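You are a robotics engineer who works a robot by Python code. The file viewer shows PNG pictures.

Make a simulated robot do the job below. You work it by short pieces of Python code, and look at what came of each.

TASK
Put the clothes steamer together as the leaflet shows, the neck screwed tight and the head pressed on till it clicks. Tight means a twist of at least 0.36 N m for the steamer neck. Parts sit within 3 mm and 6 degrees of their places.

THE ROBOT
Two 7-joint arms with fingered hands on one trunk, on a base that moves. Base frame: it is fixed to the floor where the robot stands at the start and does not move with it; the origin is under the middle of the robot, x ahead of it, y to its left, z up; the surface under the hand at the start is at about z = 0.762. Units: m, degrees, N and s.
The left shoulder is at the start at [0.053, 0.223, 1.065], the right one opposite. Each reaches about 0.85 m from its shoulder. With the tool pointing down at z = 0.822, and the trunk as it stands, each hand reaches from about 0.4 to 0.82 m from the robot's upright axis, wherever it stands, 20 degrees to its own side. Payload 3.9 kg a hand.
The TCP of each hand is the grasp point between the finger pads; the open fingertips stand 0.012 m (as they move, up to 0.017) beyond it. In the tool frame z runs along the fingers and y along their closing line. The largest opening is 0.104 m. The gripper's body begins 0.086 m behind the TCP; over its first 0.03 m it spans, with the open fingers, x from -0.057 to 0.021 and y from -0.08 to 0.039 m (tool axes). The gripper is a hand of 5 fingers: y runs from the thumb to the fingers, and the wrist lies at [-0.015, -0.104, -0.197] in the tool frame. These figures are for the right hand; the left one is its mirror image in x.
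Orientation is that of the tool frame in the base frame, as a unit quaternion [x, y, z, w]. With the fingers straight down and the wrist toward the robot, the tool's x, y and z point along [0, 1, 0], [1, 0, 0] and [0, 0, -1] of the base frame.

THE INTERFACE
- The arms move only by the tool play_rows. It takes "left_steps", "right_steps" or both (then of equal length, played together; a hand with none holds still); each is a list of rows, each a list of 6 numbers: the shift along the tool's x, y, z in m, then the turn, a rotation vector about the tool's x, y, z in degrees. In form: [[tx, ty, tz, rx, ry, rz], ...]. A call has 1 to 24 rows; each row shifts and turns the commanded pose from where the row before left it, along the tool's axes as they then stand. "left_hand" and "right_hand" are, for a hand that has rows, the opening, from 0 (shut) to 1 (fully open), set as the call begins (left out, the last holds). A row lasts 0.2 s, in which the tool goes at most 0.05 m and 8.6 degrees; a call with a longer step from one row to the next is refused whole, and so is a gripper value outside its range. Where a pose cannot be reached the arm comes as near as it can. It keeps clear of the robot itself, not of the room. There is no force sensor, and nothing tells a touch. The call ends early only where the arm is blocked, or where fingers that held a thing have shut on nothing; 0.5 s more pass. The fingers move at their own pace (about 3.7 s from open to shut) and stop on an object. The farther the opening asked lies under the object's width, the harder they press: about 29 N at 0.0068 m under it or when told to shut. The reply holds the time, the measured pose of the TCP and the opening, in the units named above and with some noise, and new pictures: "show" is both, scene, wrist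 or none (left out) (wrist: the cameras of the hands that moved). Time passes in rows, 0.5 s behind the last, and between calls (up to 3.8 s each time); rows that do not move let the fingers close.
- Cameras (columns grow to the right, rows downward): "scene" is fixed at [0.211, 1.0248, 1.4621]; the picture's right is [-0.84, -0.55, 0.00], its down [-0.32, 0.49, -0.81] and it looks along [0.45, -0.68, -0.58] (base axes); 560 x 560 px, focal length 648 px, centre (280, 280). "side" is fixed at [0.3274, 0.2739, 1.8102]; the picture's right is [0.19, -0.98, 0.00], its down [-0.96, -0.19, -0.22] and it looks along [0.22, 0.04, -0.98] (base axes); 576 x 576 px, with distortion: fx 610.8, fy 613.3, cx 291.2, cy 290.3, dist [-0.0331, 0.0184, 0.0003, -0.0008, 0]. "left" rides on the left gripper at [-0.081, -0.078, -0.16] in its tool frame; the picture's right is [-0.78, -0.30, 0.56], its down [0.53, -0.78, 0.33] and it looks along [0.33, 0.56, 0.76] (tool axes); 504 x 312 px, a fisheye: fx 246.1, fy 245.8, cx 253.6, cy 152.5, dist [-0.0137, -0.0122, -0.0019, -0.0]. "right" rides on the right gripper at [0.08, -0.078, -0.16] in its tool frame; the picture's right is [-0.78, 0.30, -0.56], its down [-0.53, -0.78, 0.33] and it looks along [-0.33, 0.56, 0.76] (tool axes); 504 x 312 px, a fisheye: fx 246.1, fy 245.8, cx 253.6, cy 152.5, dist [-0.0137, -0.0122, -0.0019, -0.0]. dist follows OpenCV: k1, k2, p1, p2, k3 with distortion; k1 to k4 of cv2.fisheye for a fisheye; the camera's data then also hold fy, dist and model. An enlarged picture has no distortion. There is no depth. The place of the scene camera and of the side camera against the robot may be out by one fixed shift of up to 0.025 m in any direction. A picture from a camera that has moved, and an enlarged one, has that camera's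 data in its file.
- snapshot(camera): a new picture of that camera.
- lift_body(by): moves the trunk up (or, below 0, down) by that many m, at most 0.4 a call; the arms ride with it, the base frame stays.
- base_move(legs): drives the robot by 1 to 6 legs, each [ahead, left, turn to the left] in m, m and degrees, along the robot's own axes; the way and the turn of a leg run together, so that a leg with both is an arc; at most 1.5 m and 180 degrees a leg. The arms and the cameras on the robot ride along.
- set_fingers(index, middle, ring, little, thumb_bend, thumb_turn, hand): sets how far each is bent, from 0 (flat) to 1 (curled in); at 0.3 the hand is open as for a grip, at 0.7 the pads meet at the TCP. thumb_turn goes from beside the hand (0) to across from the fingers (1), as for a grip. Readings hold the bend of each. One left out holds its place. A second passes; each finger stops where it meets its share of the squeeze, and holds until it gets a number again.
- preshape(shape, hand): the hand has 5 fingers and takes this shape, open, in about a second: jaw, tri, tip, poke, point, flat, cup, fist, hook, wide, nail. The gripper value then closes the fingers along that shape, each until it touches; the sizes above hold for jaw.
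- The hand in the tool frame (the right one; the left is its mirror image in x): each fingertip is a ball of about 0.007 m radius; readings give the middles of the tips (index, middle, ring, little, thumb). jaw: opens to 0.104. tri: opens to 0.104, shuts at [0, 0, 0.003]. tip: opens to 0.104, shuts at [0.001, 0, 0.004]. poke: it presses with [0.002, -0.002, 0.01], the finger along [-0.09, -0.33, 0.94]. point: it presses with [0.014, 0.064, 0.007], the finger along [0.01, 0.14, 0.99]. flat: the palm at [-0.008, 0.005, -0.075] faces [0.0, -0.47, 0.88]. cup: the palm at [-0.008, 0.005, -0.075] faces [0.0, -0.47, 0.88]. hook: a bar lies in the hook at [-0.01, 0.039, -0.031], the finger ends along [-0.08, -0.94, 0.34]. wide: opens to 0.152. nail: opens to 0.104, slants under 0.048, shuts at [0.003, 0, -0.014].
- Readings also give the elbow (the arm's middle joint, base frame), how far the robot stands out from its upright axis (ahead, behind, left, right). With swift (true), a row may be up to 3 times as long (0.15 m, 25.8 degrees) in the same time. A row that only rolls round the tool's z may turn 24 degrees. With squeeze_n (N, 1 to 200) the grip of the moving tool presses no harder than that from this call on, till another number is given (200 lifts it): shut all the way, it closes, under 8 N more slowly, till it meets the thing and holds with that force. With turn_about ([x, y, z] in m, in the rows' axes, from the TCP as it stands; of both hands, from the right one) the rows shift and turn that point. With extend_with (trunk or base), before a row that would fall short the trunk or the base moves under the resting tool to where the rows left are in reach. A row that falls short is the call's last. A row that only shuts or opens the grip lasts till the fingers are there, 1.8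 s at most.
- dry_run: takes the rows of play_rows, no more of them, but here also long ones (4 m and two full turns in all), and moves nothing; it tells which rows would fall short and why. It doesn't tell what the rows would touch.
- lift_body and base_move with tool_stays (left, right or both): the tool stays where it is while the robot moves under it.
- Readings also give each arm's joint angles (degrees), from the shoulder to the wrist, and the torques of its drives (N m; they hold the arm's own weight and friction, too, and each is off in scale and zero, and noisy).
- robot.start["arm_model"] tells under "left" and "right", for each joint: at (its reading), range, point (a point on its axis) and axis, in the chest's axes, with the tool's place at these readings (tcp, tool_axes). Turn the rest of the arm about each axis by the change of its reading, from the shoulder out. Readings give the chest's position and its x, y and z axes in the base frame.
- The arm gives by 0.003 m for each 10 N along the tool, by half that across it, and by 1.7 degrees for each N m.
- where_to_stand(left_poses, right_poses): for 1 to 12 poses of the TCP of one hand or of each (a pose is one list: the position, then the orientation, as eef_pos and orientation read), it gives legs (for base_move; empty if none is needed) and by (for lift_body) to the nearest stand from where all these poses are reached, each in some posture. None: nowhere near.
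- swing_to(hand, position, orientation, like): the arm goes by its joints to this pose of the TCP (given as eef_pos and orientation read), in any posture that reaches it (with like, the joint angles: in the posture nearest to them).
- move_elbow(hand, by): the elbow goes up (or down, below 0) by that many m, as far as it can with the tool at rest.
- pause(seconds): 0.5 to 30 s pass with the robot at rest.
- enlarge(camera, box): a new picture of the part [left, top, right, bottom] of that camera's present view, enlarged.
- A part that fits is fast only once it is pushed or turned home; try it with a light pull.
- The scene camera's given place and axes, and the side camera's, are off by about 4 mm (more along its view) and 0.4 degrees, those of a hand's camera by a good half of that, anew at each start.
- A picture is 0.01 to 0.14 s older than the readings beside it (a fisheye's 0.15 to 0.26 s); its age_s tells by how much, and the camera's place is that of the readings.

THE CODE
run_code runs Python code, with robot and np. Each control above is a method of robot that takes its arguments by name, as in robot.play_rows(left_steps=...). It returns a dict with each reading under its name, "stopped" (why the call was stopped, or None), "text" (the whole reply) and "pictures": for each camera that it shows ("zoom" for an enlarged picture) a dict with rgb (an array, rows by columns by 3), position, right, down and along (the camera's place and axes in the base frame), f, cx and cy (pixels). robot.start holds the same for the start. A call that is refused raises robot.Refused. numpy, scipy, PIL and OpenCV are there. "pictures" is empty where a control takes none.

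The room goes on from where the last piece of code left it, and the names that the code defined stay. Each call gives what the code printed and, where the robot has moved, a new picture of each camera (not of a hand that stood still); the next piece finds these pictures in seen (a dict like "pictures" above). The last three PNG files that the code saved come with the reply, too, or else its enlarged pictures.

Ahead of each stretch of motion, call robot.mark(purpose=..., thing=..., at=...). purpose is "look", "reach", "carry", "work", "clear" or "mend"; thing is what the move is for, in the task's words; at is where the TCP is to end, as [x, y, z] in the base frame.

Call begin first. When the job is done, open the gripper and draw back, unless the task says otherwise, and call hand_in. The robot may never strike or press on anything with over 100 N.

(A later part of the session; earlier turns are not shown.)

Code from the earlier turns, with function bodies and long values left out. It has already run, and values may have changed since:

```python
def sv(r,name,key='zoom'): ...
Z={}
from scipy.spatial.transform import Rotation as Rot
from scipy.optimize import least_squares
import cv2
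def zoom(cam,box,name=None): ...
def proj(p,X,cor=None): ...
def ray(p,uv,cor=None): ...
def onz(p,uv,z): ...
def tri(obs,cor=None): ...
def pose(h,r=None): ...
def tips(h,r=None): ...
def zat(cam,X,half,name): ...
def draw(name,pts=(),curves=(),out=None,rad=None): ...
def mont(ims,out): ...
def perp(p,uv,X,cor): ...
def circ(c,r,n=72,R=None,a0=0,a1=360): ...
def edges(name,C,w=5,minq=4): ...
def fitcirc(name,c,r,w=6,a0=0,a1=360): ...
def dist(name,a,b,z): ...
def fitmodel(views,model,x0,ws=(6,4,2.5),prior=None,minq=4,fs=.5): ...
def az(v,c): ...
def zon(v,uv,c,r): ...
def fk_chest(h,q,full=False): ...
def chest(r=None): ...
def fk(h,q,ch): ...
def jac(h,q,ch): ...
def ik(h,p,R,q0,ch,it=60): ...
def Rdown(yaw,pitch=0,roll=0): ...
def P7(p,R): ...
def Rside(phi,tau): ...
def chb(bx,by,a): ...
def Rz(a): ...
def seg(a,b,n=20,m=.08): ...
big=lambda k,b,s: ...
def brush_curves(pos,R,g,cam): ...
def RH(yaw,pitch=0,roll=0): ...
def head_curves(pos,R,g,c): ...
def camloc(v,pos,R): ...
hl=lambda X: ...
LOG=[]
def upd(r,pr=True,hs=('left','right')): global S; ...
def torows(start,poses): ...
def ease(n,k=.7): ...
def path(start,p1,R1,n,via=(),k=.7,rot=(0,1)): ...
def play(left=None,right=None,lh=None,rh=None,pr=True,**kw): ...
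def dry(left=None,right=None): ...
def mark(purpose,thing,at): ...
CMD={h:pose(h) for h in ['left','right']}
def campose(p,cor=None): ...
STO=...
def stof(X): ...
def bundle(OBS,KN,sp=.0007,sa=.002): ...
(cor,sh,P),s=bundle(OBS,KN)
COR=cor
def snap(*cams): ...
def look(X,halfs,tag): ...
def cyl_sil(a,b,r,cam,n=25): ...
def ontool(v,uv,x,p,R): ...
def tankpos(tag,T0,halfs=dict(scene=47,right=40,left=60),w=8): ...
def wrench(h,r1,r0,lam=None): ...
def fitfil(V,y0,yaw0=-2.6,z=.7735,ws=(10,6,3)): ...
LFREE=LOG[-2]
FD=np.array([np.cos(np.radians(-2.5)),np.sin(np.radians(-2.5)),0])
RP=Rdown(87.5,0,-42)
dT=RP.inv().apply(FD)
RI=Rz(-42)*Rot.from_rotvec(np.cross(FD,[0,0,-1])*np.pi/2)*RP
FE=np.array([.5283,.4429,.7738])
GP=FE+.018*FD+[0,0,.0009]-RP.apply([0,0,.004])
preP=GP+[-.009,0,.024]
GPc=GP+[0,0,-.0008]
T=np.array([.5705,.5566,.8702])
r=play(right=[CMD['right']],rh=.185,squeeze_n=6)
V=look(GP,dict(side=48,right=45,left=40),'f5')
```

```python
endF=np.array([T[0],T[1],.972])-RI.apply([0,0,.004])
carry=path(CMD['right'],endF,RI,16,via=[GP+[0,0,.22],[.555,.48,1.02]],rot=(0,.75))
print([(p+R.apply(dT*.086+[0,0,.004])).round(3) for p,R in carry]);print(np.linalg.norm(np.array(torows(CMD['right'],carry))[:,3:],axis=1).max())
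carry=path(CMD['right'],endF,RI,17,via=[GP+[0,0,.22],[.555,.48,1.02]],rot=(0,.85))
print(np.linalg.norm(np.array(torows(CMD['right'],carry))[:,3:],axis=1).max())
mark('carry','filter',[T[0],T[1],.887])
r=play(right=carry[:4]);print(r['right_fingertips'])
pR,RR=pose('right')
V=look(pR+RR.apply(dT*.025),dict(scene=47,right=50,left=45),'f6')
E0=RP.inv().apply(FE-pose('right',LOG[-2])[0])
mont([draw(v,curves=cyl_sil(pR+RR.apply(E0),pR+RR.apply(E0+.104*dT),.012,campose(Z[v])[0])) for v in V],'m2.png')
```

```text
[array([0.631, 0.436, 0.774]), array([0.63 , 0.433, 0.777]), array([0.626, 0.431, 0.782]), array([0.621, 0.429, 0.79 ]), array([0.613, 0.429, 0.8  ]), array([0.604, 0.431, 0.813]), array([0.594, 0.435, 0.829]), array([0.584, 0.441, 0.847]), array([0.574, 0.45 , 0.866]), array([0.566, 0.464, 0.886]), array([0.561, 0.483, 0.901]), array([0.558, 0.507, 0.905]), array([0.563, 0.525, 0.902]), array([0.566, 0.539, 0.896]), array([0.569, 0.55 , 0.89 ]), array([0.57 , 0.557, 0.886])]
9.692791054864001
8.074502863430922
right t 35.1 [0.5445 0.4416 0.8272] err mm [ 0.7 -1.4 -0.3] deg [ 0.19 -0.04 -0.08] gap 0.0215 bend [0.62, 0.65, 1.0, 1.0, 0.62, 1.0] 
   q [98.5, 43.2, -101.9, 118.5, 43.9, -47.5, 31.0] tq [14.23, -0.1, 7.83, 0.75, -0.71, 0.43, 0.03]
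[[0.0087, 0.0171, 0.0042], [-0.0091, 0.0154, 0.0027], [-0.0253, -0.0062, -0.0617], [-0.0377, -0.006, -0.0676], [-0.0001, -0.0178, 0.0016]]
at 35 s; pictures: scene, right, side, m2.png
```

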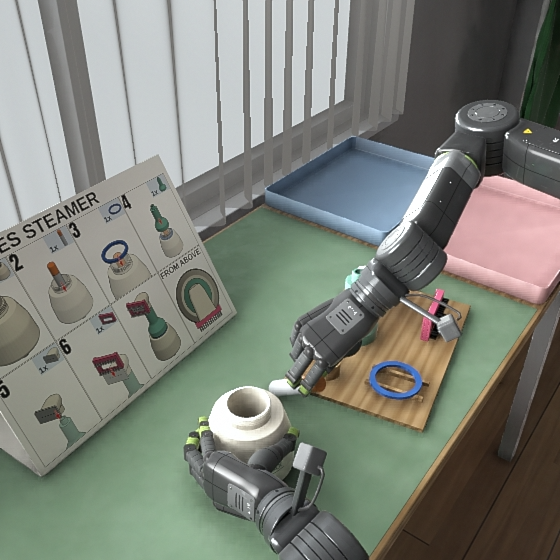

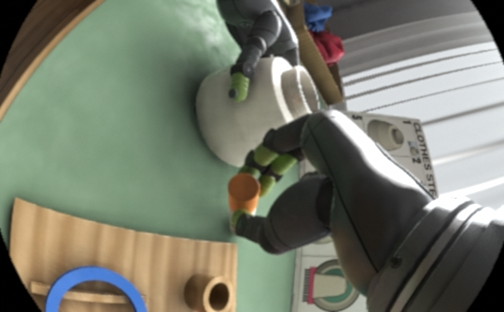

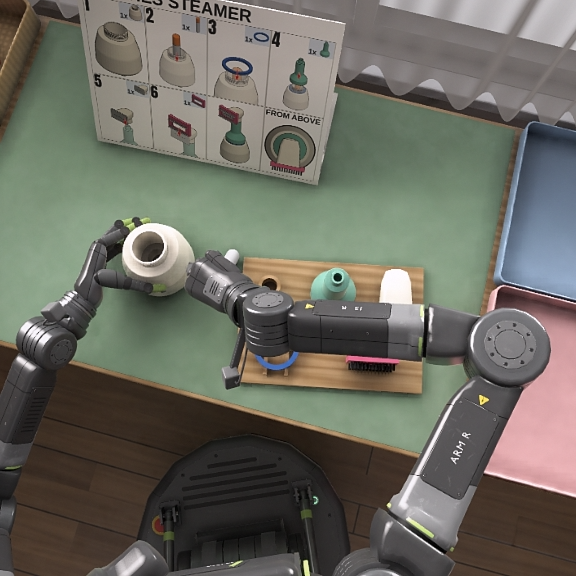

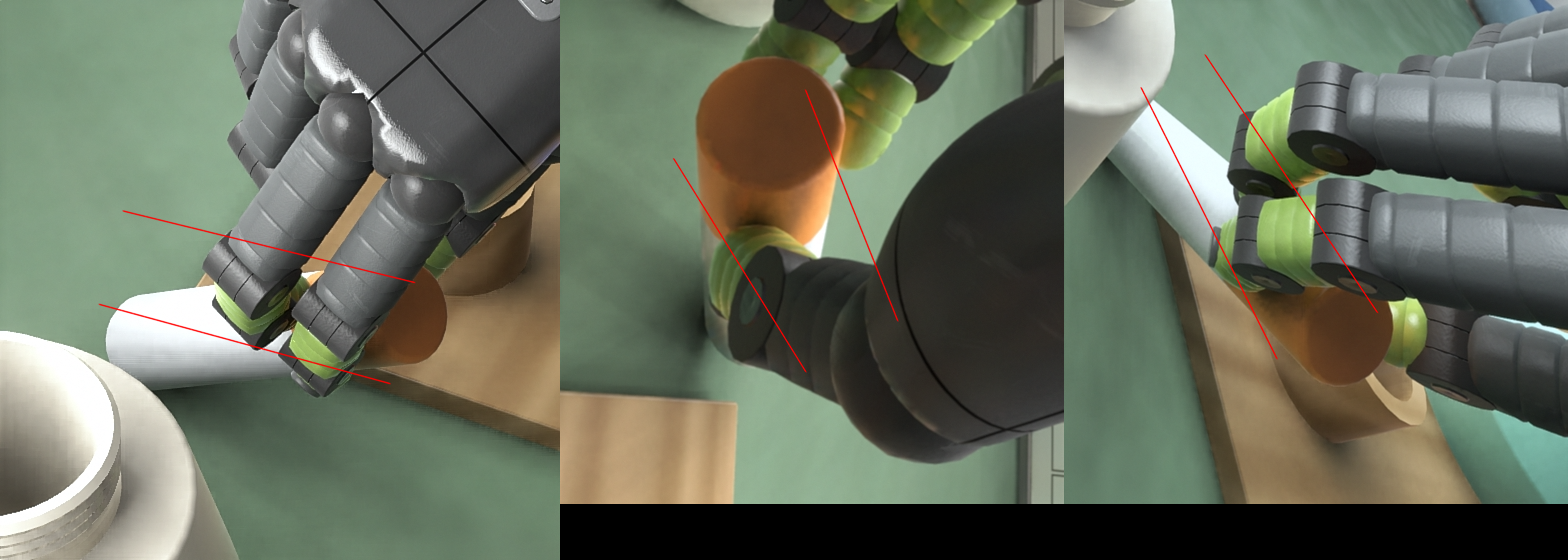

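```python
def frame_from(d):
    d=np.array(d)/np.linalg.norm(d);return Rot.align_vectors([d],[[0,0,1]])[0]
def axis_from_sil(items):
    """items: (view, [(uv,uv),(uv,uv)]) two silhouette lines -> axis point & direction"""
    N=[];b=[]
    for v,ls in items:
        ns=[]
        for a,c in ls:
            t,d1=ray(Z[v],a);_,d2=ray(Z[v],c);n=np.cross(d1,d2);ns.append(n/np.linalg.norm(n))
        n=ns[0]+ns[1];n/=np.linalg.norm(n);N.append(n);b.append(n@t)
    N=np.array(N);d=np.linalg.svd(N)[2][-1];p=np.linalg.lstsq(np.vstack([N,d]),np.r_[b,d@pose('right')[0]],rcond=None)[0]
    return p,(d if d[2]<0 else -d)
p,d=axis_from_sil([('c_f6',[((300,274),(140,294)),((290,378),(150,389))]),('r_f6',[((137,130),(144,320)),((285,125),(263,250))]),('l_f6',[((200,310),(45,158)),((310,305),(90,103))])])
Eo=tri([('r_f6',(210,123)),('l_f6',(285,340)),('c_f6',(412,316))]);print(Eo)
print(p,d,'grey end',Eo[0]+.104*d)
print('tool: end',RR.inv().apply(Eo[0]-pR),'axis pt',RR.inv().apply(p-pR),'dir',RR.inv().apply(d),'was',E0,dT)
for t_ in tips('right')[[0,1,4]]:
    w=t_-p;print('s',(t_-Eo[0])@d,'radial(tool)',RR.inv().apply(w-d*(w@d)),np.linalg.norm(w-d*(w@d)))
```

```text
(array([0.529 , 0.4445, 0.8336]), array([1.7572, 1.2506, 0.7815]))
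[0.5428 0.4451 0.8243] [ 0.7924 -0.105  -0.601 ] grey end [0.6115 0.4336 0.7711]
tool: end [ 0.0124  0.0004 -0.0115] axis pt [0.0034 0.0028 0.0022] dir [-0.5308 -0.0094  0.8474] was [ 0.0156  0.0013 -0.0079] [-0.7431  0.      0.6691]
s 0.015146750538097766 radial(tool) [0.0047 0.0143 0.0031] 0.015387584529060581
s 0.023340143938000657 radial(tool) [-0.0088  0.0127 -0.0054] 0.01634751652009153
s 0.01794275362116326 radial(tool) [-0.0026 -0.0205 -0.0019] 0.020796394726984774
at 35 s; pictures: none, as the robot has not moved
```

```python
dT=RR.inv().apply(d);E0=RR.inv().apply(Eo[0]-pR);E1=E0+.104*dT
p0,R0=CMD['right'];g0=p0+R0.apply(E1);dw=R0.apply(dT)
ax=np.cross(dw,[0,0,-1]);ang=np.arccos(-dw[2]);Rv=Rot.from_rotvec(ax/np.linalg.norm(ax)*(ang-np.radians(2)))*R0
yy=np.degrees(np.arctan2(*Rv.apply([0,1,0])[1::-1]));print(np.degrees(ang),yy)
RI=Rz(50-yy)*Rv
n=17;gp=path((g0,R0),[T[0],T[1],.884],RI,13,via=[g0+[-.005,0,.17],[.60,.46,.93],[T[0],T[1],.915]],k=.9)
gs=[g0+[0,0,.0005*i] for i in range(1,5)]+[g+[0,0,.002*(1-i/12)] for i,(g,_) in enumerate(gp)]
tt=np.arange(1,n+1);sm=lambda t:.5*t+.5*(3*t*t-2*t**3)
carry=[]
for i,g in zip(tt,gs):
    R=Rz((50-yy)*sm(np.clip((i-5)/11,0,1)))*Rot.from_rotvec(ax/np.linalg.norm(ax)*(ang-np.radians(2))*sm(min(1,i/8)))*R0
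    carry.append((g-R.apply(E1),R))
rows=np.array(torows(CMD['right'],carry));print(np.linalg.norm(rows[:,:3],axis=1).round(3),np.linalg.norm(rows[:,3:],axis=1).round(1));print(np.array(gs).round(3).tolist())
assert np.linalg.norm(rows[:,3:],axis=1).max()<8.6
assert all(g[2]>.88 for g in gs if np.linalg.norm(g[:2]-T[:2])<.085)
r=play(right=carry);print(r['right_fingertips'])
pR,RR=pose('right')
V=look(pR+RR.apply(E0+.055*dT),dict(scene=52,right=50,left=75),'f7')
mont([draw(v,curves=cyl_sil(pR+RR.apply(E0),pR+RR.apply(E1),.012,campose(Z[v])[0])) for v in V],'m2.png')
```

```text
53.047514401875034 74.91865193140478
[0.007 0.01  0.011 0.012 0.015 0.018 0.021 0.023 0.026 0.028 0.028 0.027 0.026 0.023 0.018 0.013 0.006] [4.3 6.1 7.3 7.9 7.9 7.4 6.4 4.9 2.6 2.8 2.8 2.8 2.6 2.3 1.9 1.4 0. ]
[[0.611, 0.435, 0.772], [0.611, 0.435, 0.772], [0.611, 0.435, 0.773], [0.611, 0.435, 0.773], [0.611, 0.435, 0.779], [0.61, 0.435, 0.792], [0.61, 0.435, 0.81], [0.609, 0.437, 0.833], [0.607, 0.44, 0.858], [0.604, 0.446, 0.885], [0.599, 0.462, 0.908], [0.592, 0.486, 0.918], [0.584, 0.511, 0.916], [0.578, 0.532, 0.909], [0.573, 0.547, 0.9], [0.571, 0.555, 0.89], [0.57, 0.557, 0.884]]
right t 39.0 [0.5707 0.5548 0.9729] err mm [-0.4 -0.4  1.2] deg [0.03 0.05 0.07] gap 0.0184 bend [0.62, 0.65, 0.97, 0.98, 0.63, 1.0] 
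   q [112.3, 28.1, -99.0, 82.8, 112.9, -43.1, 29.1] tq [18.54, 0.07, 8.4, -1.03, 0.1, 1.0, -0.12]
[[0.0088, 0.0178, 0.0038], [-0.0091, 0.0142, 0.0034], [-0.025, -0.007, -0.0582], [-0.0372, -0.0078, -0.064], [-0.0007, -0.0184, 0.0028]]
at 39 s; pictures: scene, right, side, m2.png
```

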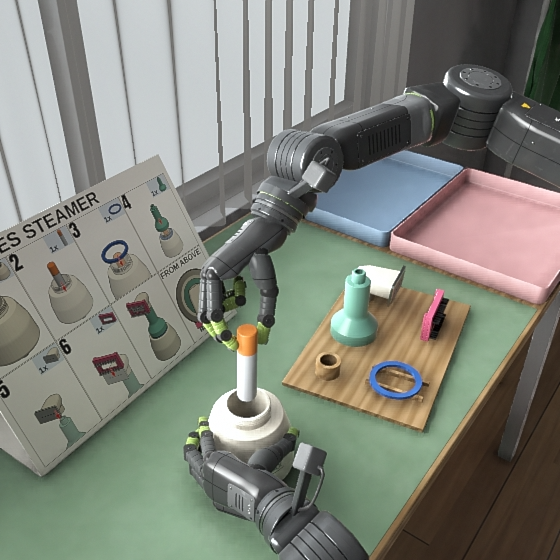

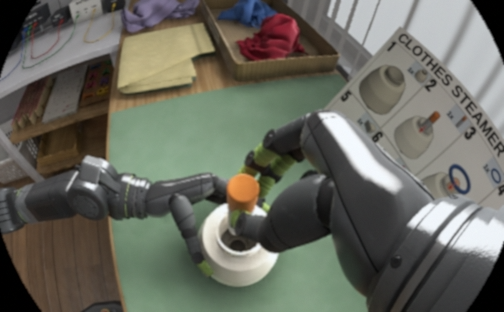

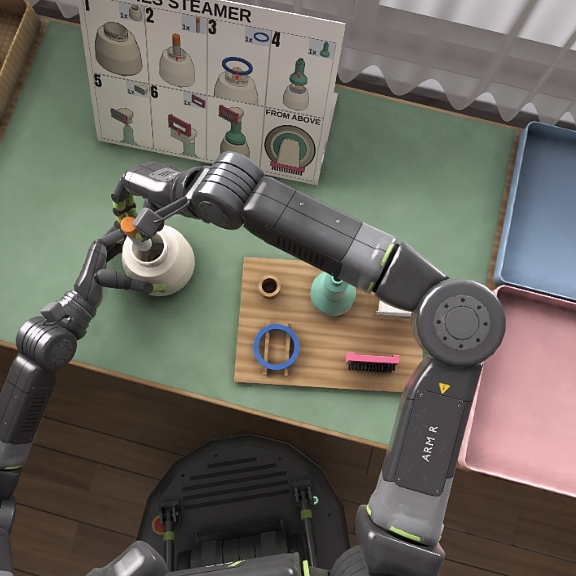

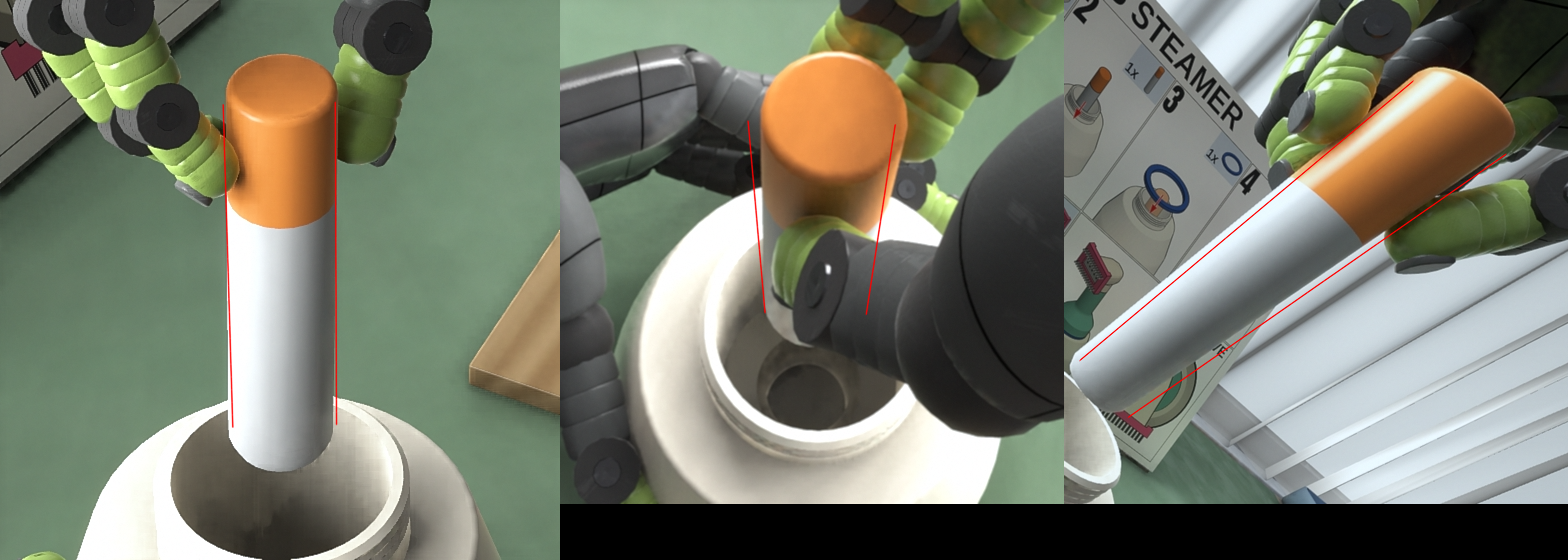

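```python
V2=look(T,dict(scene=47,side=48,left=60),'t7')
def rim(c,v,R=None):
    a=az(v,T);return [circ(c,.0259,60,R,a-130,a+130)]
x,e=fitmodel(V2[:2],lambda x,v:rim(x,v),T,ws=(5,3,2));print('tank',x,e);T=x
xl,e=fitmodel(['l_t7'],lambda x,v:rim(x,v),T,ws=(10,6,3,2),prior=[.001]*3);print('tank by left',xl,e)
def setst(views,off,name):
    STO[name]=np.zeros(3);COR[name]=np.r_[off,0,0,0]
    for v in views:Z[v]['st']=name
setst(['l_f7','l_t7'],T-xl,'L7')
zt=(pR+RR.apply(E0))[2]
def m(x,v):return cyl_sil([x[0],x[1],zt],[x[2],x[3],zt-.104],.012,campose(Z[v])[0],40)
x,e=fitmodel(['c_f7','l_f7'],m,np.r_[(pR+RR.apply(E0))[:2],(pR+RR.apply(E1))[:2]],ws=(12,8,4,2),prior=[.003]*4);print(x,e)
V3=look(pR,dict(side=48),'f7')
mont([draw('l_t7',curves=rim(T,'l_t7')),draw('l_f7',curves=m(x,'l_f7')),draw('s_f7',curves=m(x,'s_f7')+[circ([x[0],x[1],zt],.0115)])],'m1.png')
```

```text
tank [0.5709 0.557  0.8704] [0.2304 0.256 ]
tank by left [0.5729 0.5578 0.8695] [0.2668 0.5152]
[0.5668 0.5573 0.5703 0.5575] [0.2652 0.5175]
at 39 s; pictures: m1.png
```

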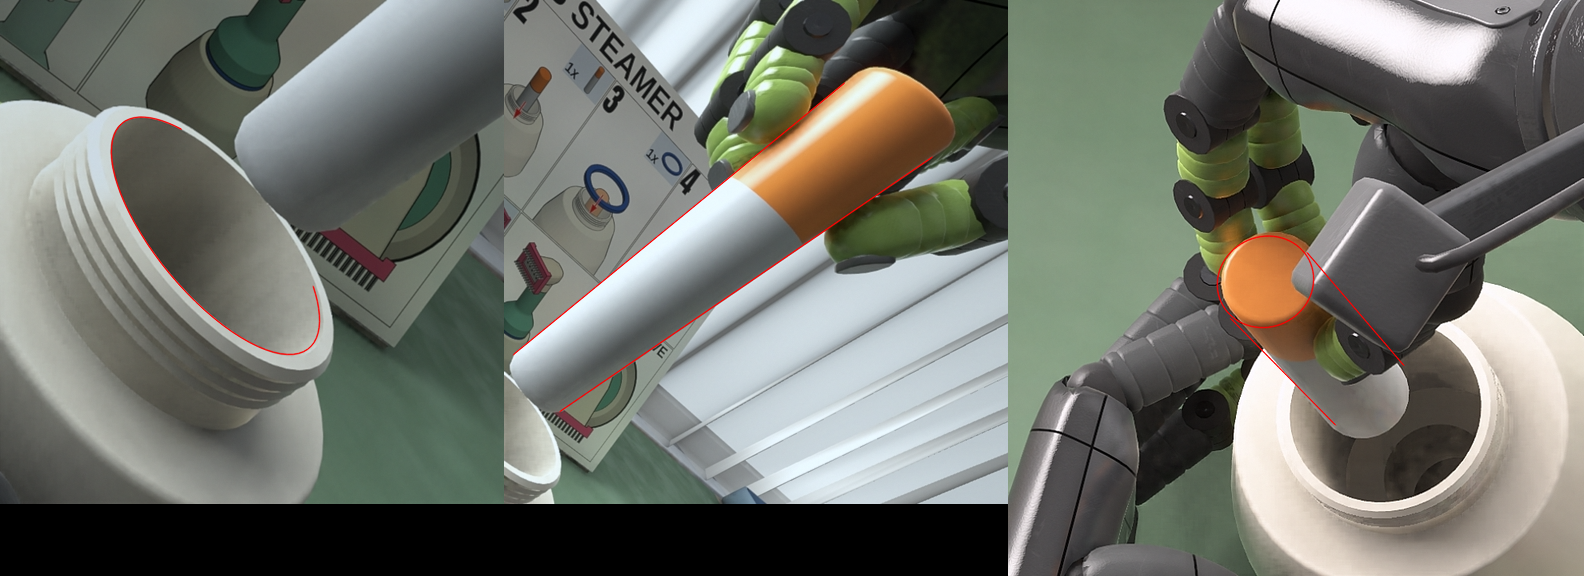

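```python
def moved(start,pivot,Q,shift):
    p,R=start;return (np.array(pivot)+Q.apply(p-pivot)+shift,Q*R)
bot=np.array([x[2]+.0002,x[3]-.0002,zt-.104]);up=np.array([x[0],x[1],zt])-bot
Q=Rot.align_vectors([[0,0,1]],[up/np.linalg.norm(up)])[0]
dz=(T[2]+.0075)-tips('right')[[0,1,4],2].min();print(dz)
p1,R1=moved(CMD['right'],bot,Q,np.r_[T[:2]-bot[:2],dz])
mark('carry','filter',p1)
r=play(right=path(CMD['right'],p1,R1,8,via=[p1+[0,0,.05]],k=1,rot=(0,.6)));print(r['right_fingertips'],tips('right')[[0,1,4]])
V=look(T+[0,0,.012],dict(scene=47,right=45,left=60),'f8')
mont([draw(v,curves=[circ([T[0],T[1],zt+dz],.0115)]) for v in V],'m2.png')
```

```text
-0.08771095334309309
right t 41.0 [0.5757 0.5548 0.8857] err mm [ 1.1 -0.1  1.8] deg [ 0.17 -0.31  0.21] gap 0.0191 bend [0.61, 0.65, 0.96, 0.97, 0.62, 1.0] 
   q [103.4, 27.9, -101.4, 81.9, 110.5, -36.2, 25.5] tq [18.57, -0.51, 7.95, -0.19, 0.01, 1.03, 0.03]
[[0.0088, 0.0178, 0.0038], [-0.0091, 0.0142, 0.0034], [-0.0249, -0.0073, -0.0571], [-0.0372, -0.0073, -0.063], [0.0008, -0.0191, 0.0032]] [[0.5798 0.5746 0.887 ]
 [0.5894 0.5619 0.878 ]
 [0.5617 0.5416 0.8835]]
at 41 s; pictures: scene, right, side, m2.png
```

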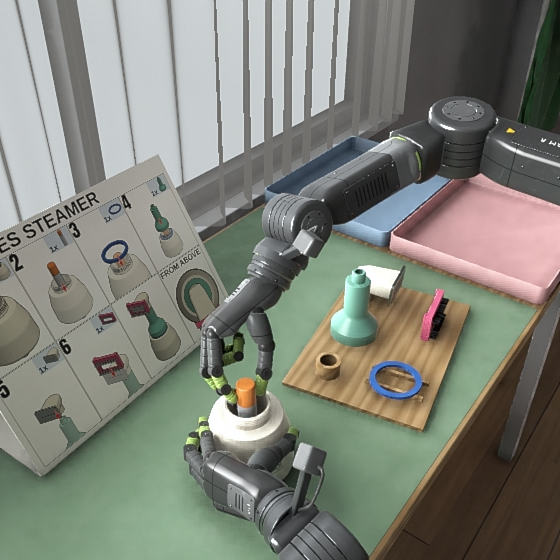

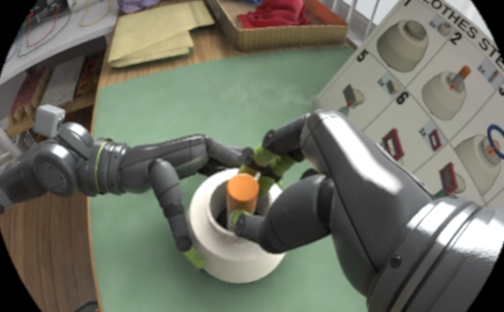

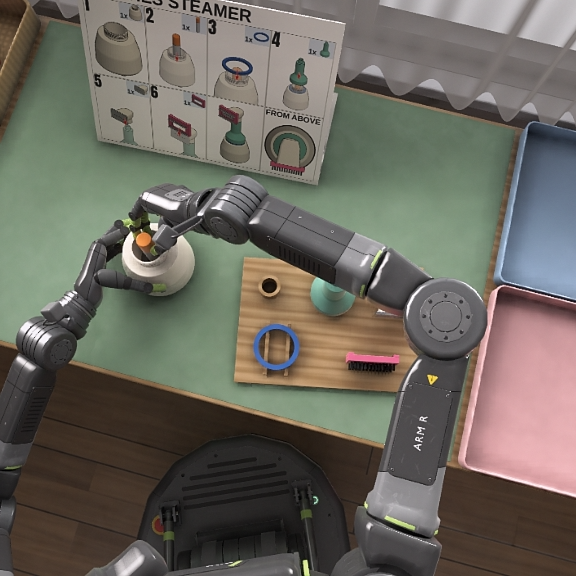

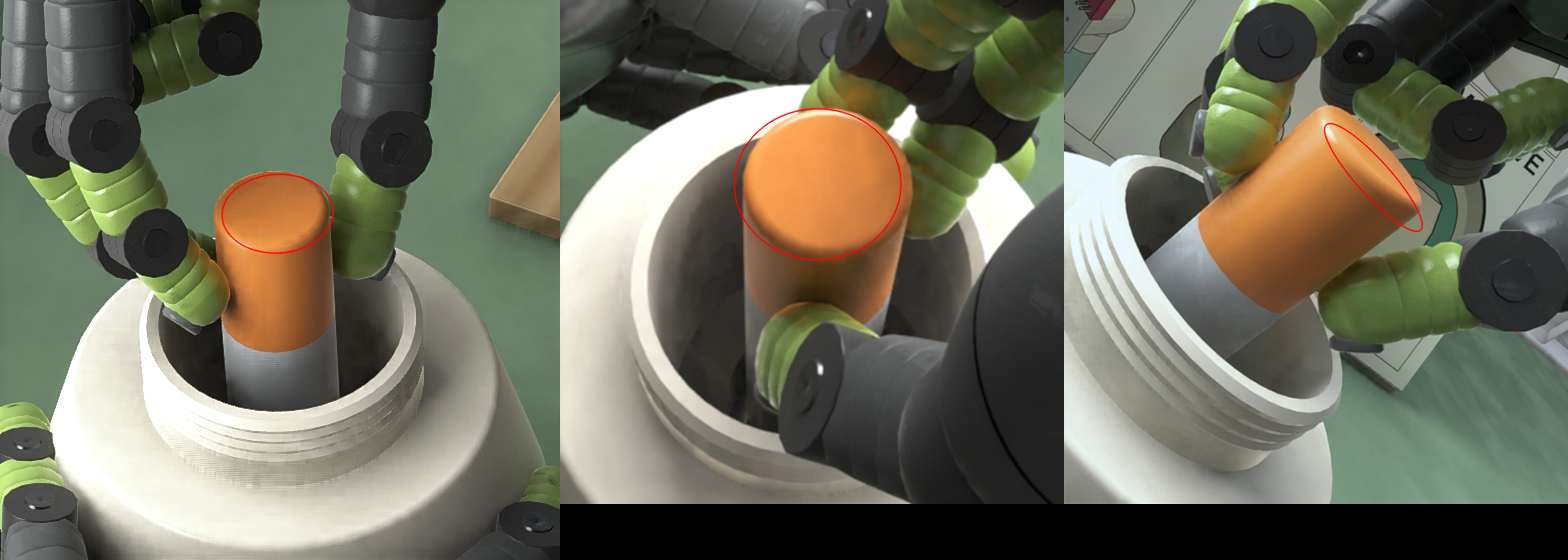

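```python
mark('clear','filter',CMD['right'][0])
r=play(right=[CMD['right']],rh=.31)
V=look(T,dict(scene=47,side=48,left=60),'f9')
mont([draw(v,curves=[circ([T[0],T[1],.8745],.0115)]) for v in V],'m2.png')
zoom('side',[205,42,265,102],'s_leaf3');zoom('side',[266,52,326,112],'s_leaf4');mont([Z['s_leaf3']['rgb'],Z['s_leaf4']['rgb']],'m1.png')
```

```text
right t 42.6 [0.5758 0.5537 0.8862] err mm [ 1.2 -1.2  2.3] deg [ 0.27 -0.34  0.18] gap 0.0316 bend [0.57, 0.59, 0.95, 0.96, 0.58, 1.0] 
   q [103.4, 27.8, -101.3, 81.7, 110.6, -36.2, 25.3] tq [17.31, 0.42, 7.07, -0.62, -0.16, 0.86, -0.12]
at 43 s; pictures: scene, right, side, m2.png, m1.png
```

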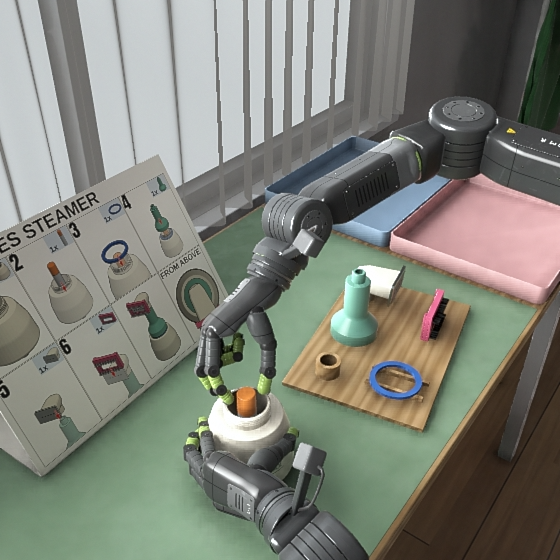

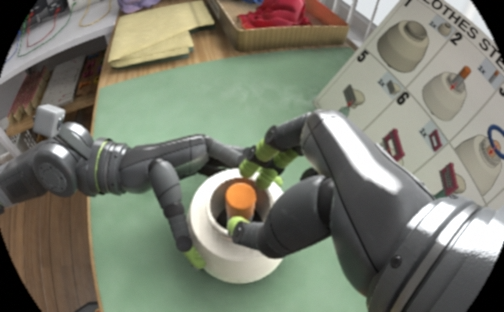

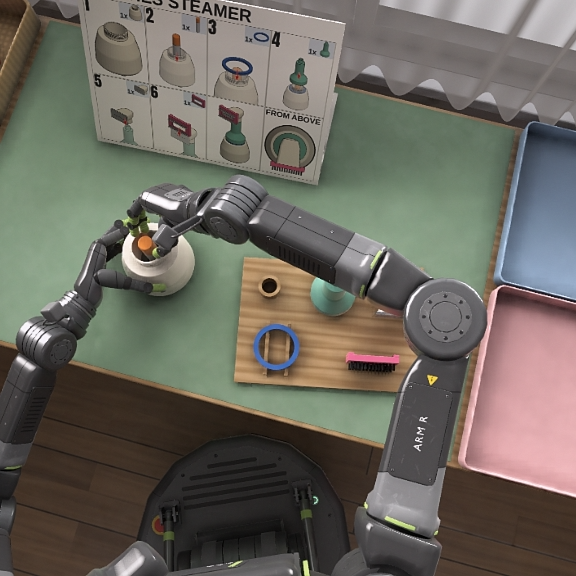

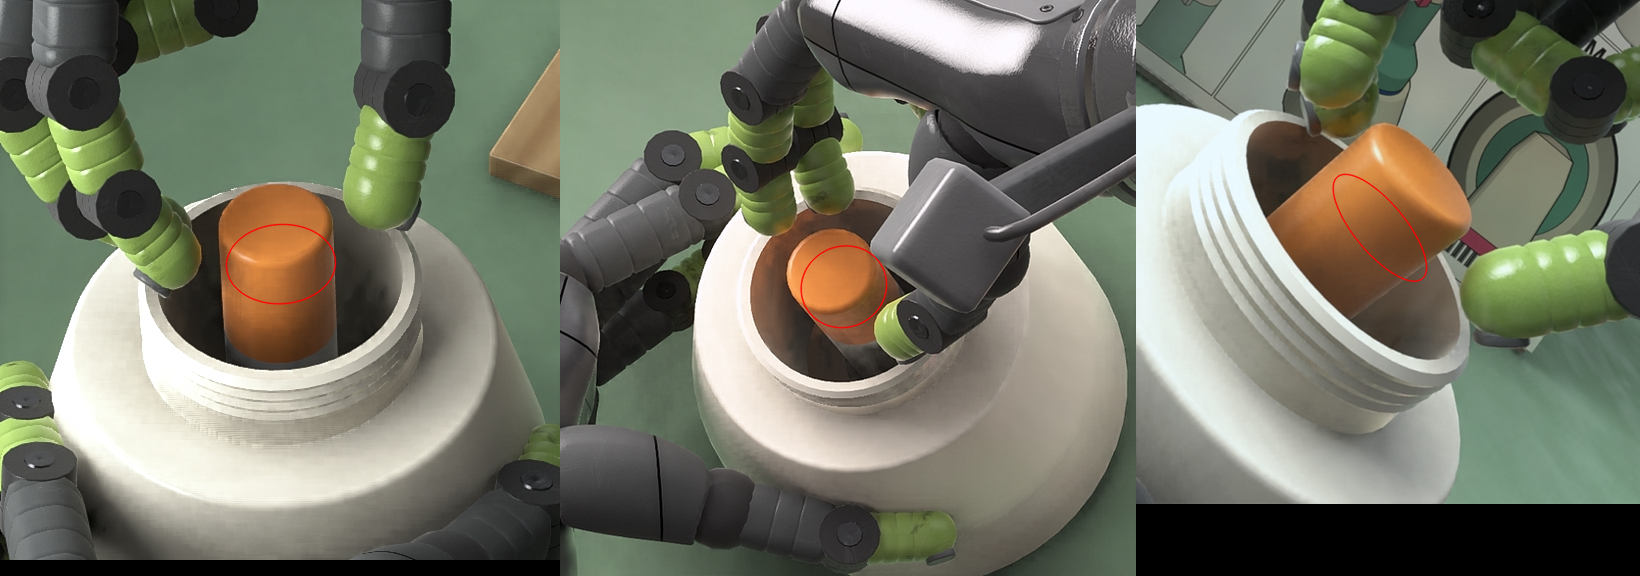

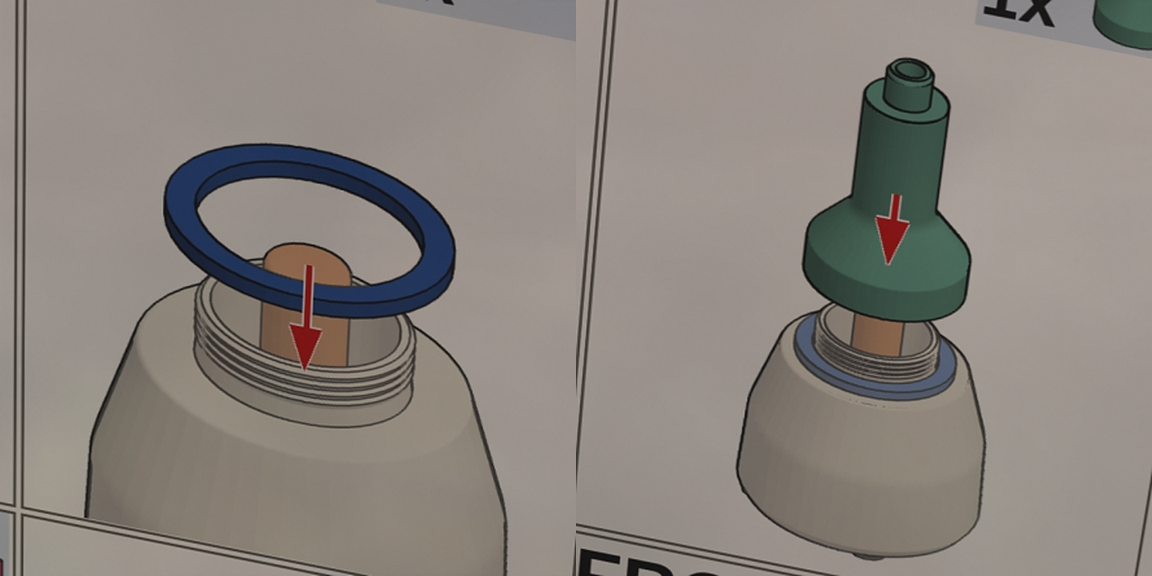

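```python
ft=tri([('c_f9',(276,224)),('s_f9',(270,270))]);print(ft,ft[0]-T)
# fit a camera to the leaflet panel 3 (homography x pinhole ~ general projective camera) from known circles
pts={'rim_in':[(208,298),(220,327),(250,350),(280,362),(340,367),(375,362),(396,349),(400,335),(222,276)],
     'rim_out':[(199,298),(212,329),(245,356),(280,370),(340,376),(380,370),(405,354),(410,335)],
     'neckbase':[(205,368),(235,400),(280,420),(335,427),(380,421),(405,405)],
     'sh':[(136,335),(160,395),(225,441),(300,461),(370,465),(435,447),(465,410)],
     'ftop':[(264,262),(272,249),(298,243),(330,250),(348,266)]}
def cam(x,X):
    el,D,f,a,b,c,u,v=x[:8];X=np.atleast_2d(X)
    up=X[:,2]*np.cos(el)+X[:,1]*np.sin(el);dep=D+X[:,1]*np.cos(el)-X[:,2]*np.sin(el)
    p=X[:,0]*D/dep*f;q=-up*D/dep*f
    return np.stack([p+a*q+u,b*p+c*q+v],1)
def res(x):
    C={'rim_in':(0,.0259),'rim_out':(0,.0288),'neckbase':(-.0208,.0285),'sh':(-.021,.0455),'ftop':(x[8],.0115)};o=[]
    for k,(z,r_) in C.items():
        U=cam(x,circ([0,0,z],r_,2000));o+=[np.linalg.norm(U-p,axis=1).min() for p in pts[k]]
    return np.r_[o,(x[1]-.3)/.2]
s=least_squares(res,[.6,.3,3650,0,.17,.9,305,318,.017],x_scale=[.1,.1,100,.1,.1,.1,5,5,.002],diff_step=1e-3);print(s.x,np.abs(s.fun).mean())
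```

```text
(array([0.5713, 0.5579, 0.8869]), array([0.2121, 0.2121])) [0.0005 0.0009 0.0165]
[   0.6603    0.7338 3707.7459   -0.0354    0.1749    0.8618  304.8686  315.0702    0.0191] 1.0619062840723688
at 43 s; pictures: none, as the robot has not moved
```

```python
G=P['ring'];RG=Rdown(85);GG=np.array([G[0],G[1],G[2]-.0027+.0035-.0008])
mark('reach','sealing ring',GG)
pr_=path(CMD['right'],GG,RG,20,via=[CMD['right'][0]+[0,0,.11],[.52,.44,.97],GG+[0,0,.17],GG+[0,0,.07]],k=.9,rot=(.1,.8))
print([p.round(3).tolist() for p,R in pr_])
r=play(right=pr_,rh=.9);print(r['right_fingertips'],tips('right')[[0,1,4]])
V=look(G,dict(scene=47,right=70,left=35),'g4')
mont([draw(v,tips('right')[[0,1,4]],curves=[circ(G,.039),circ(G-[0,0,.0054],.039)],rad=.007) for v in V],'m2.png')
```

```text
[[0.575, 0.555, 0.889], [0.574, 0.554, 0.898], [0.573, 0.551, 0.912], [0.569, 0.544, 0.928], [0.563, 0.53, 0.943], [0.554, 0.511, 0.953], [0.542, 0.488, 0.958], [0.53, 0.463, 0.958], [0.518, 0.437, 0.953], [0.505, 0.412, 0.945], [0.494, 0.388, 0.932], [0.484, 0.367, 0.915], [0.475, 0.35, 0.895], [0.469, 0.338, 0.872], [0.466, 0.331, 0.85], [0.464, 0.327, 0.829], [0.463, 0.326, 0.811], [0.463, 0.325, 0.797], [0.463, 0.325, 0.787], [0.463, 0.325, 0.782]]
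right t 47.0 [0.4647 0.3247 0.7835] err mm [ 1.5 -0.7  1. ] deg [ 0.    0.11 -0.16] gap 0.0952 bend [0.34, 0.34, 0.95, 0.96, 0.33, 0.98] 
   q [102.7, 63.0, -112.7, 125.4, 81.9, -36.5, -2.4] tq [10.94, -0.97, 7.19, 1.13, -0.09, 0.94, 0.06]
[[0.0092, 0.0533, 0.0045], [-0.0089, 0.054, 0.0041], [-0.0247, -0.0071, -0.0561], [-0.035, -0.0081, -0.0619], [-0.0003, -0.0549, 0.0031]] [[0.4603 0.3786 0.779 ]
 [0.4784 0.3777 0.7794]
 [0.4601 0.27   0.7804]]
at 47 s; pictures: scene, right, side, m2.png
```

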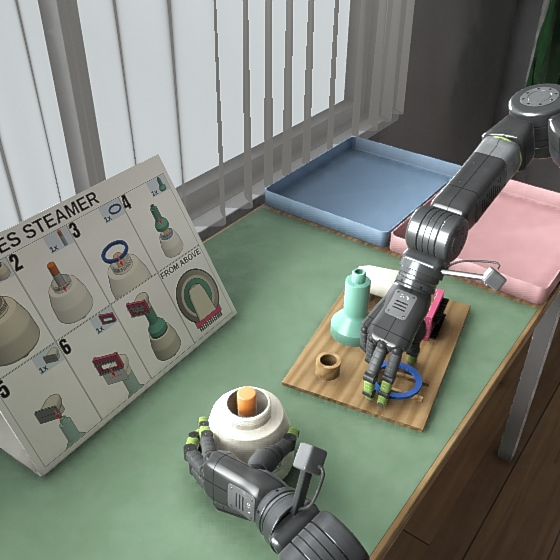

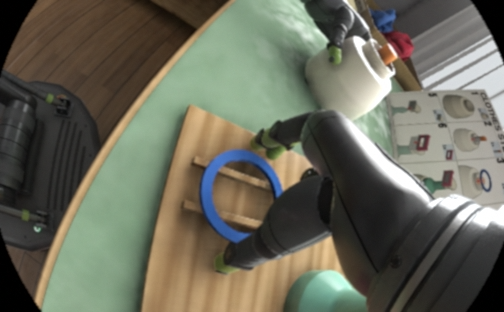

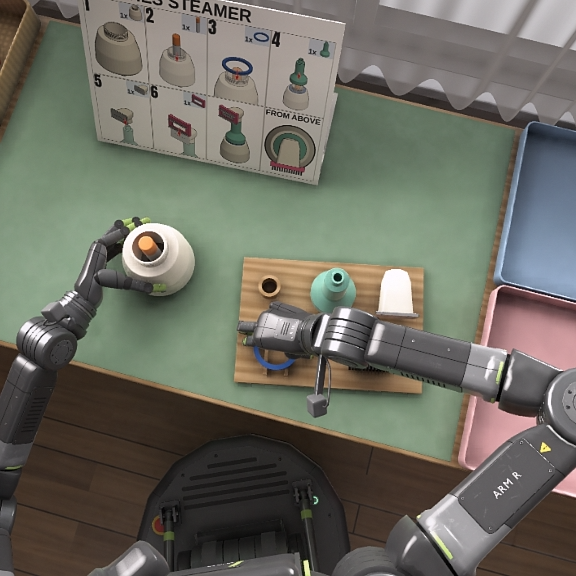

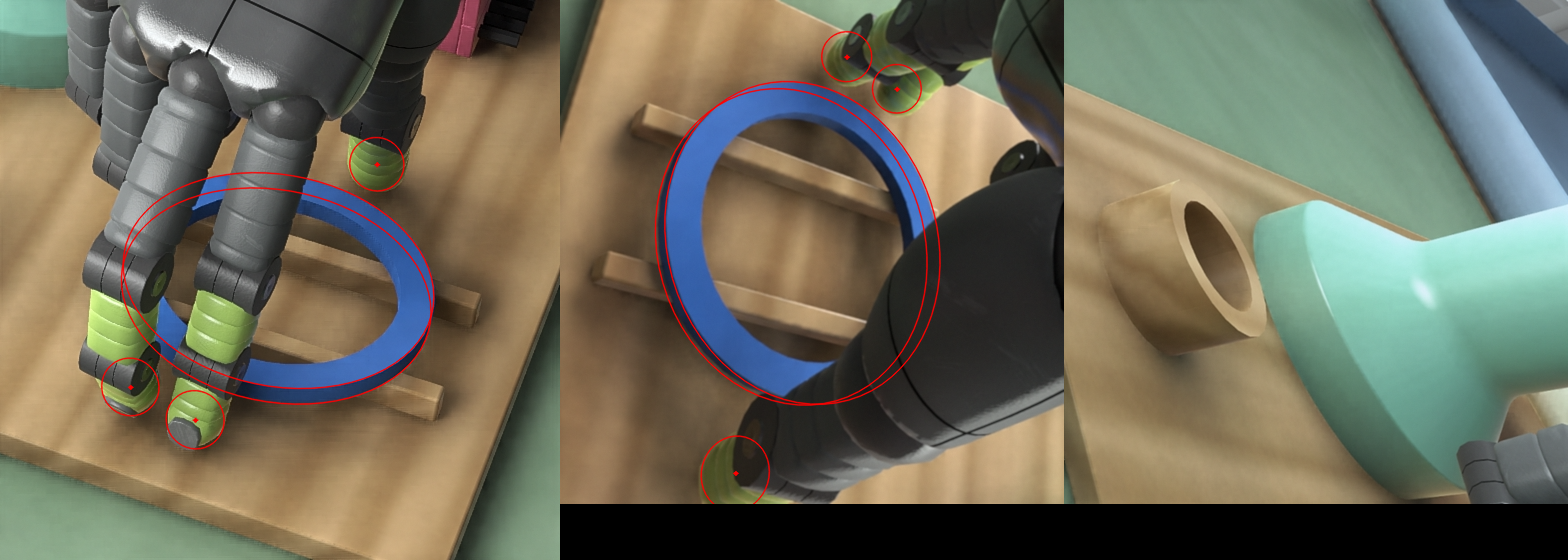

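```python
GG2=GG+[-.0012,.0005,.0003]
r=play(right=[(GG2,RG)]*5,rh=.70,squeeze_n=5);print(r['right_fingertips'])
def ringcurves(c,R,a):
    return [circ(c,.039,50,R,a+60,a+300),circ(c,.0307,50,R,a-100,a+100),circ(c-R.apply([0,0,.0054]),.039,40,R,a-70,a+70),circ(c-R.apply([0,0,.0054]),.0307,30,R,a+125,a+235)]
def tilt(x):return Rot.from_rotvec(np.radians([x[0],x[1],0]))
def fitring(V,c0,ws=(8,5,3,2)):
    A={v:az(v,c0) for v in V};m=lambda x,v:ringcurves(x[:3],tilt(x[3:]),A[v])
    x,e=fitmodel(V,m,np.r_[c0,0,0],ws=ws,prior=[.003]*3+[3,3]);mont([draw(v,curves=m(x,v)) for v in V],'m2.png');return x,e
if r['right_finger_gap']<.079:
    mark('carry','sealing ring',[T[0],T[1],.861])
    r=play(right=[(GG2+[0,0,z],RG) for z in (.004,.012)]);print(r['right_fingertips'])
V=look(G+[0,0,.012],dict(scene=47,right=70),'g5')
print(fitring(V,G+CMD['right'][0]-GG2))
```

```text
right t 48.4 [0.4627 0.325  0.7834] err mm [ 0.7 -0.9  0.6] deg [ 0.    0.11 -0.16] gap 0.0753 bend [0.42, 0.42, 0.99, 0.99, 0.41, 0.99] 
   q [102.6, 62.9, -112.6, 125.7, 81.4, -36.6, -1.8] tq [11.4, -0.72, 7.18, 1.07, -0.04, 0.85, 0.03]
[[0.009, 0.0435, 0.0039], [-0.0092, 0.0425, 0.0033], [-0.0249, -0.0062, -0.0604], [-0.0356, -0.0067, -0.0661], [-0.0003, -0.045, 0.0026]]
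right t 49.4 [0.4625 0.3253 0.7969] err mm [ 0.5 -0.6  2.1] deg [ 0.    0.11 -0.16] gap 0.0718 bend [0.42, 0.42, 0.99, 1.0, 0.42, 0.99] 
   q [104.0, 63.5, -111.6, 126.3, 83.5, -38.2, -2.4] tq [11.24, -1.01, 7.05, 1.01, -0.04, 0.9, -0.06]
[[0.0087, 0.0435, 0.0035], [-0.0092, 0.0425, 0.0033], [-0.0249, -0.0062, -0.0604], [-0.037, -0.0069, -0.0669], [-0.0003, -0.045, 0.0026]]
(array([0.4636, 0.3246, 0.7953, 0.2379, 4.3807]), array([0.5083, 1.0066]))
at 49 s; pictures: scene, right, side, m2.png
```

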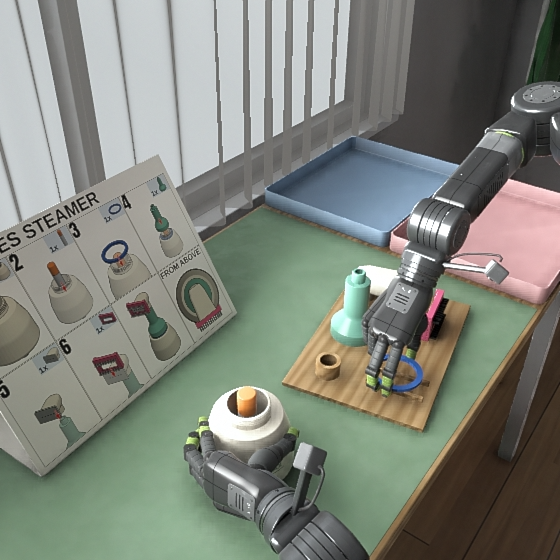

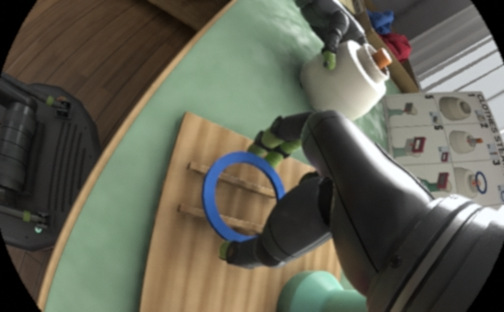

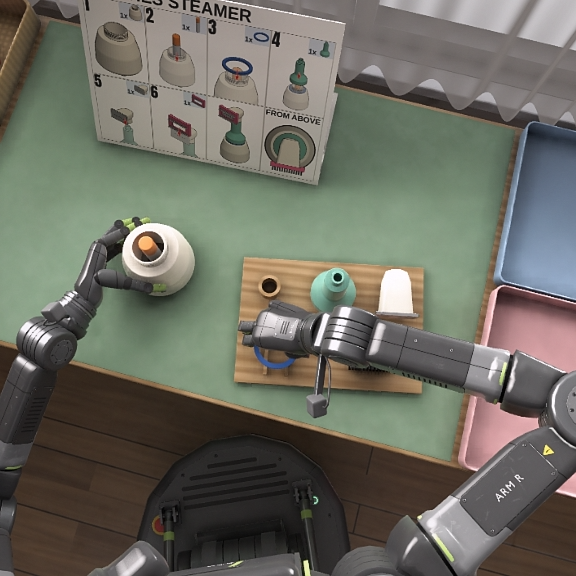

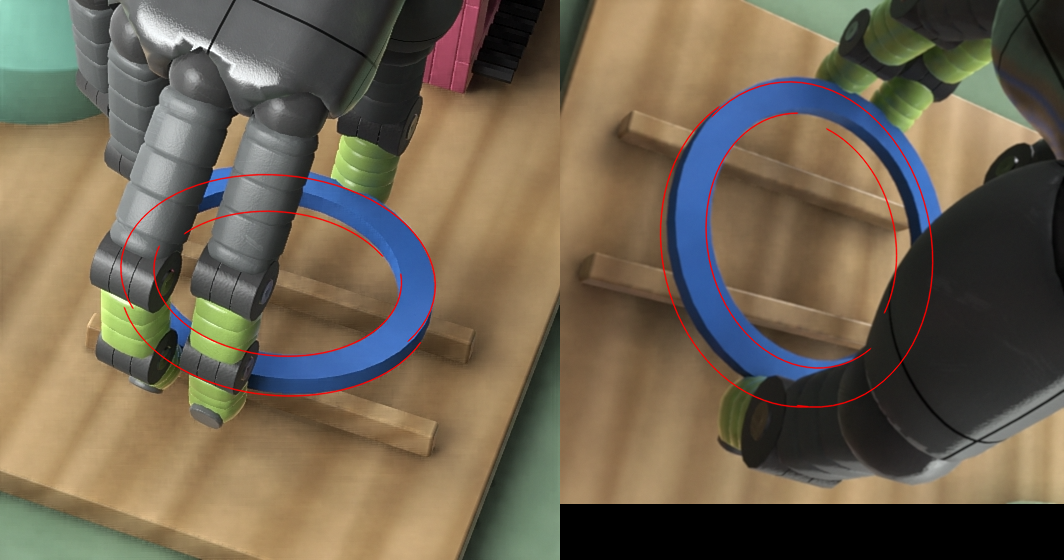

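```python
def fitpts(items,model,x0,prior):
    x0=np.array(x0,float)
    def f(x):
        o=[]
        for v,j,ps in items:
            U=proj(Z[v],model(x,v)[j]);A=U[:-1];D=U[1:]-A
            for p in ps:
                t=np.clip(((p-A)*D).sum(1)/(D*D).sum(1),0,1);w=p-A-t[:,None]*D;i=np.linalg.norm(w,axis=1).argmin()
                o.append(np.linalg.norm(w[i])*np.sign(w[i,0]*D[i,1]-w[i,1]*D[i,0]))
        return np.r_[o,(x-x0)/np.array(prior)]
    s=least_squares(f,x0,x_scale=np.array(prior));return s.x,np.abs(s.fun).mean()
def bluepts(v):
    im=Z[v]['rgb'].astype(float);b=(im[...,2]>1.45*im[...,0]+8)&(im[...,2]>1.15*im[...,1])
    b=cv2.morphologyEx(b.astype(np.uint8),cv2.MORPH_OPEN,np.ones((3,3)))
    cs=cv2.findContours(b,cv2.RETR_LIST,cv2.CHAIN_APPROX_NONE)[0]
    return np.vstack([c[:,0] for c in cs if len(c)>60])[::4]+.5
from scipy.spatial import cKDTree
def fitring2(V,x0):
    B={v:bluepts(v) for v in V};A={v:az(v,x0[:3]) for v in V};x=np.array(x0,float)
    def cs(x,v):
        c=x[:3];R=tilt(x[3:]);a=A[v];cb=c-R.apply([0,0,.0054])
        return [circ(c,.039,700,R,a+75,a+285),circ(c,.0307,600,R,a-85,a+85),circ(cb,.039,600,R,a-80,a+80),circ(cb,.0307,500,R,a+95,a+265)]
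    for fs in (12,5,2,1):
        s=least_squares(lambda x:np.concatenate([cKDTree(proj(Z[v],np.vstack(cs(x,v)))).query(B[v])[0] for v in V]),x,loss='cauchy',f_scale=fs,x_scale=[.001]*3+[1,1]);x=s.x
    mont([draw(v,curves=cs(x,v)) for v in V],'m2.png');return x,np.median(s.fun)
print(fitring2(['c_g5'],np.r_[G+[0,0,.015],0,0]),fitring2(['r_g5'],np.r_[G+[0,0,.015],0,0]))
x,e=fitring2(V,np.r_[G+[0,0,.015],0,0]);print(x,e)
pR,RR=pose('right');print('centre in tool',RR.inv().apply(x[:3]-pR),'normal',RR.inv().apply(tilt(x[3:]).apply([0,0,1])))
print('tips in ring frame',tilt(x[3:]).inv().apply(tips('right')[[0,1,4]]-x[:3]))
```

```text
(array([ 0.4758,  0.2843,  0.7583, -2.3662, -0.002 ]), np.float64(0.8443344463279268)) (array([ 0.4661,  0.3284,  0.7933,  2.5498, -1.8186]), np.float64(1.269652755134818))
[ 0.4638  0.3258  0.7981 -0.7932  0.6163] 1.9124062583579946
centre in tool [-0.0013  0.0006 -0.0012] normal [-0.0075  0.0147 -0.9999]
tips in ring frame [[-0.0061  0.0437 -0.0041]
 [ 0.0117  0.0411 -0.0038]
 [-0.005  -0.0453 -0.0044]]
at 49 s; pictures: m2.png
```

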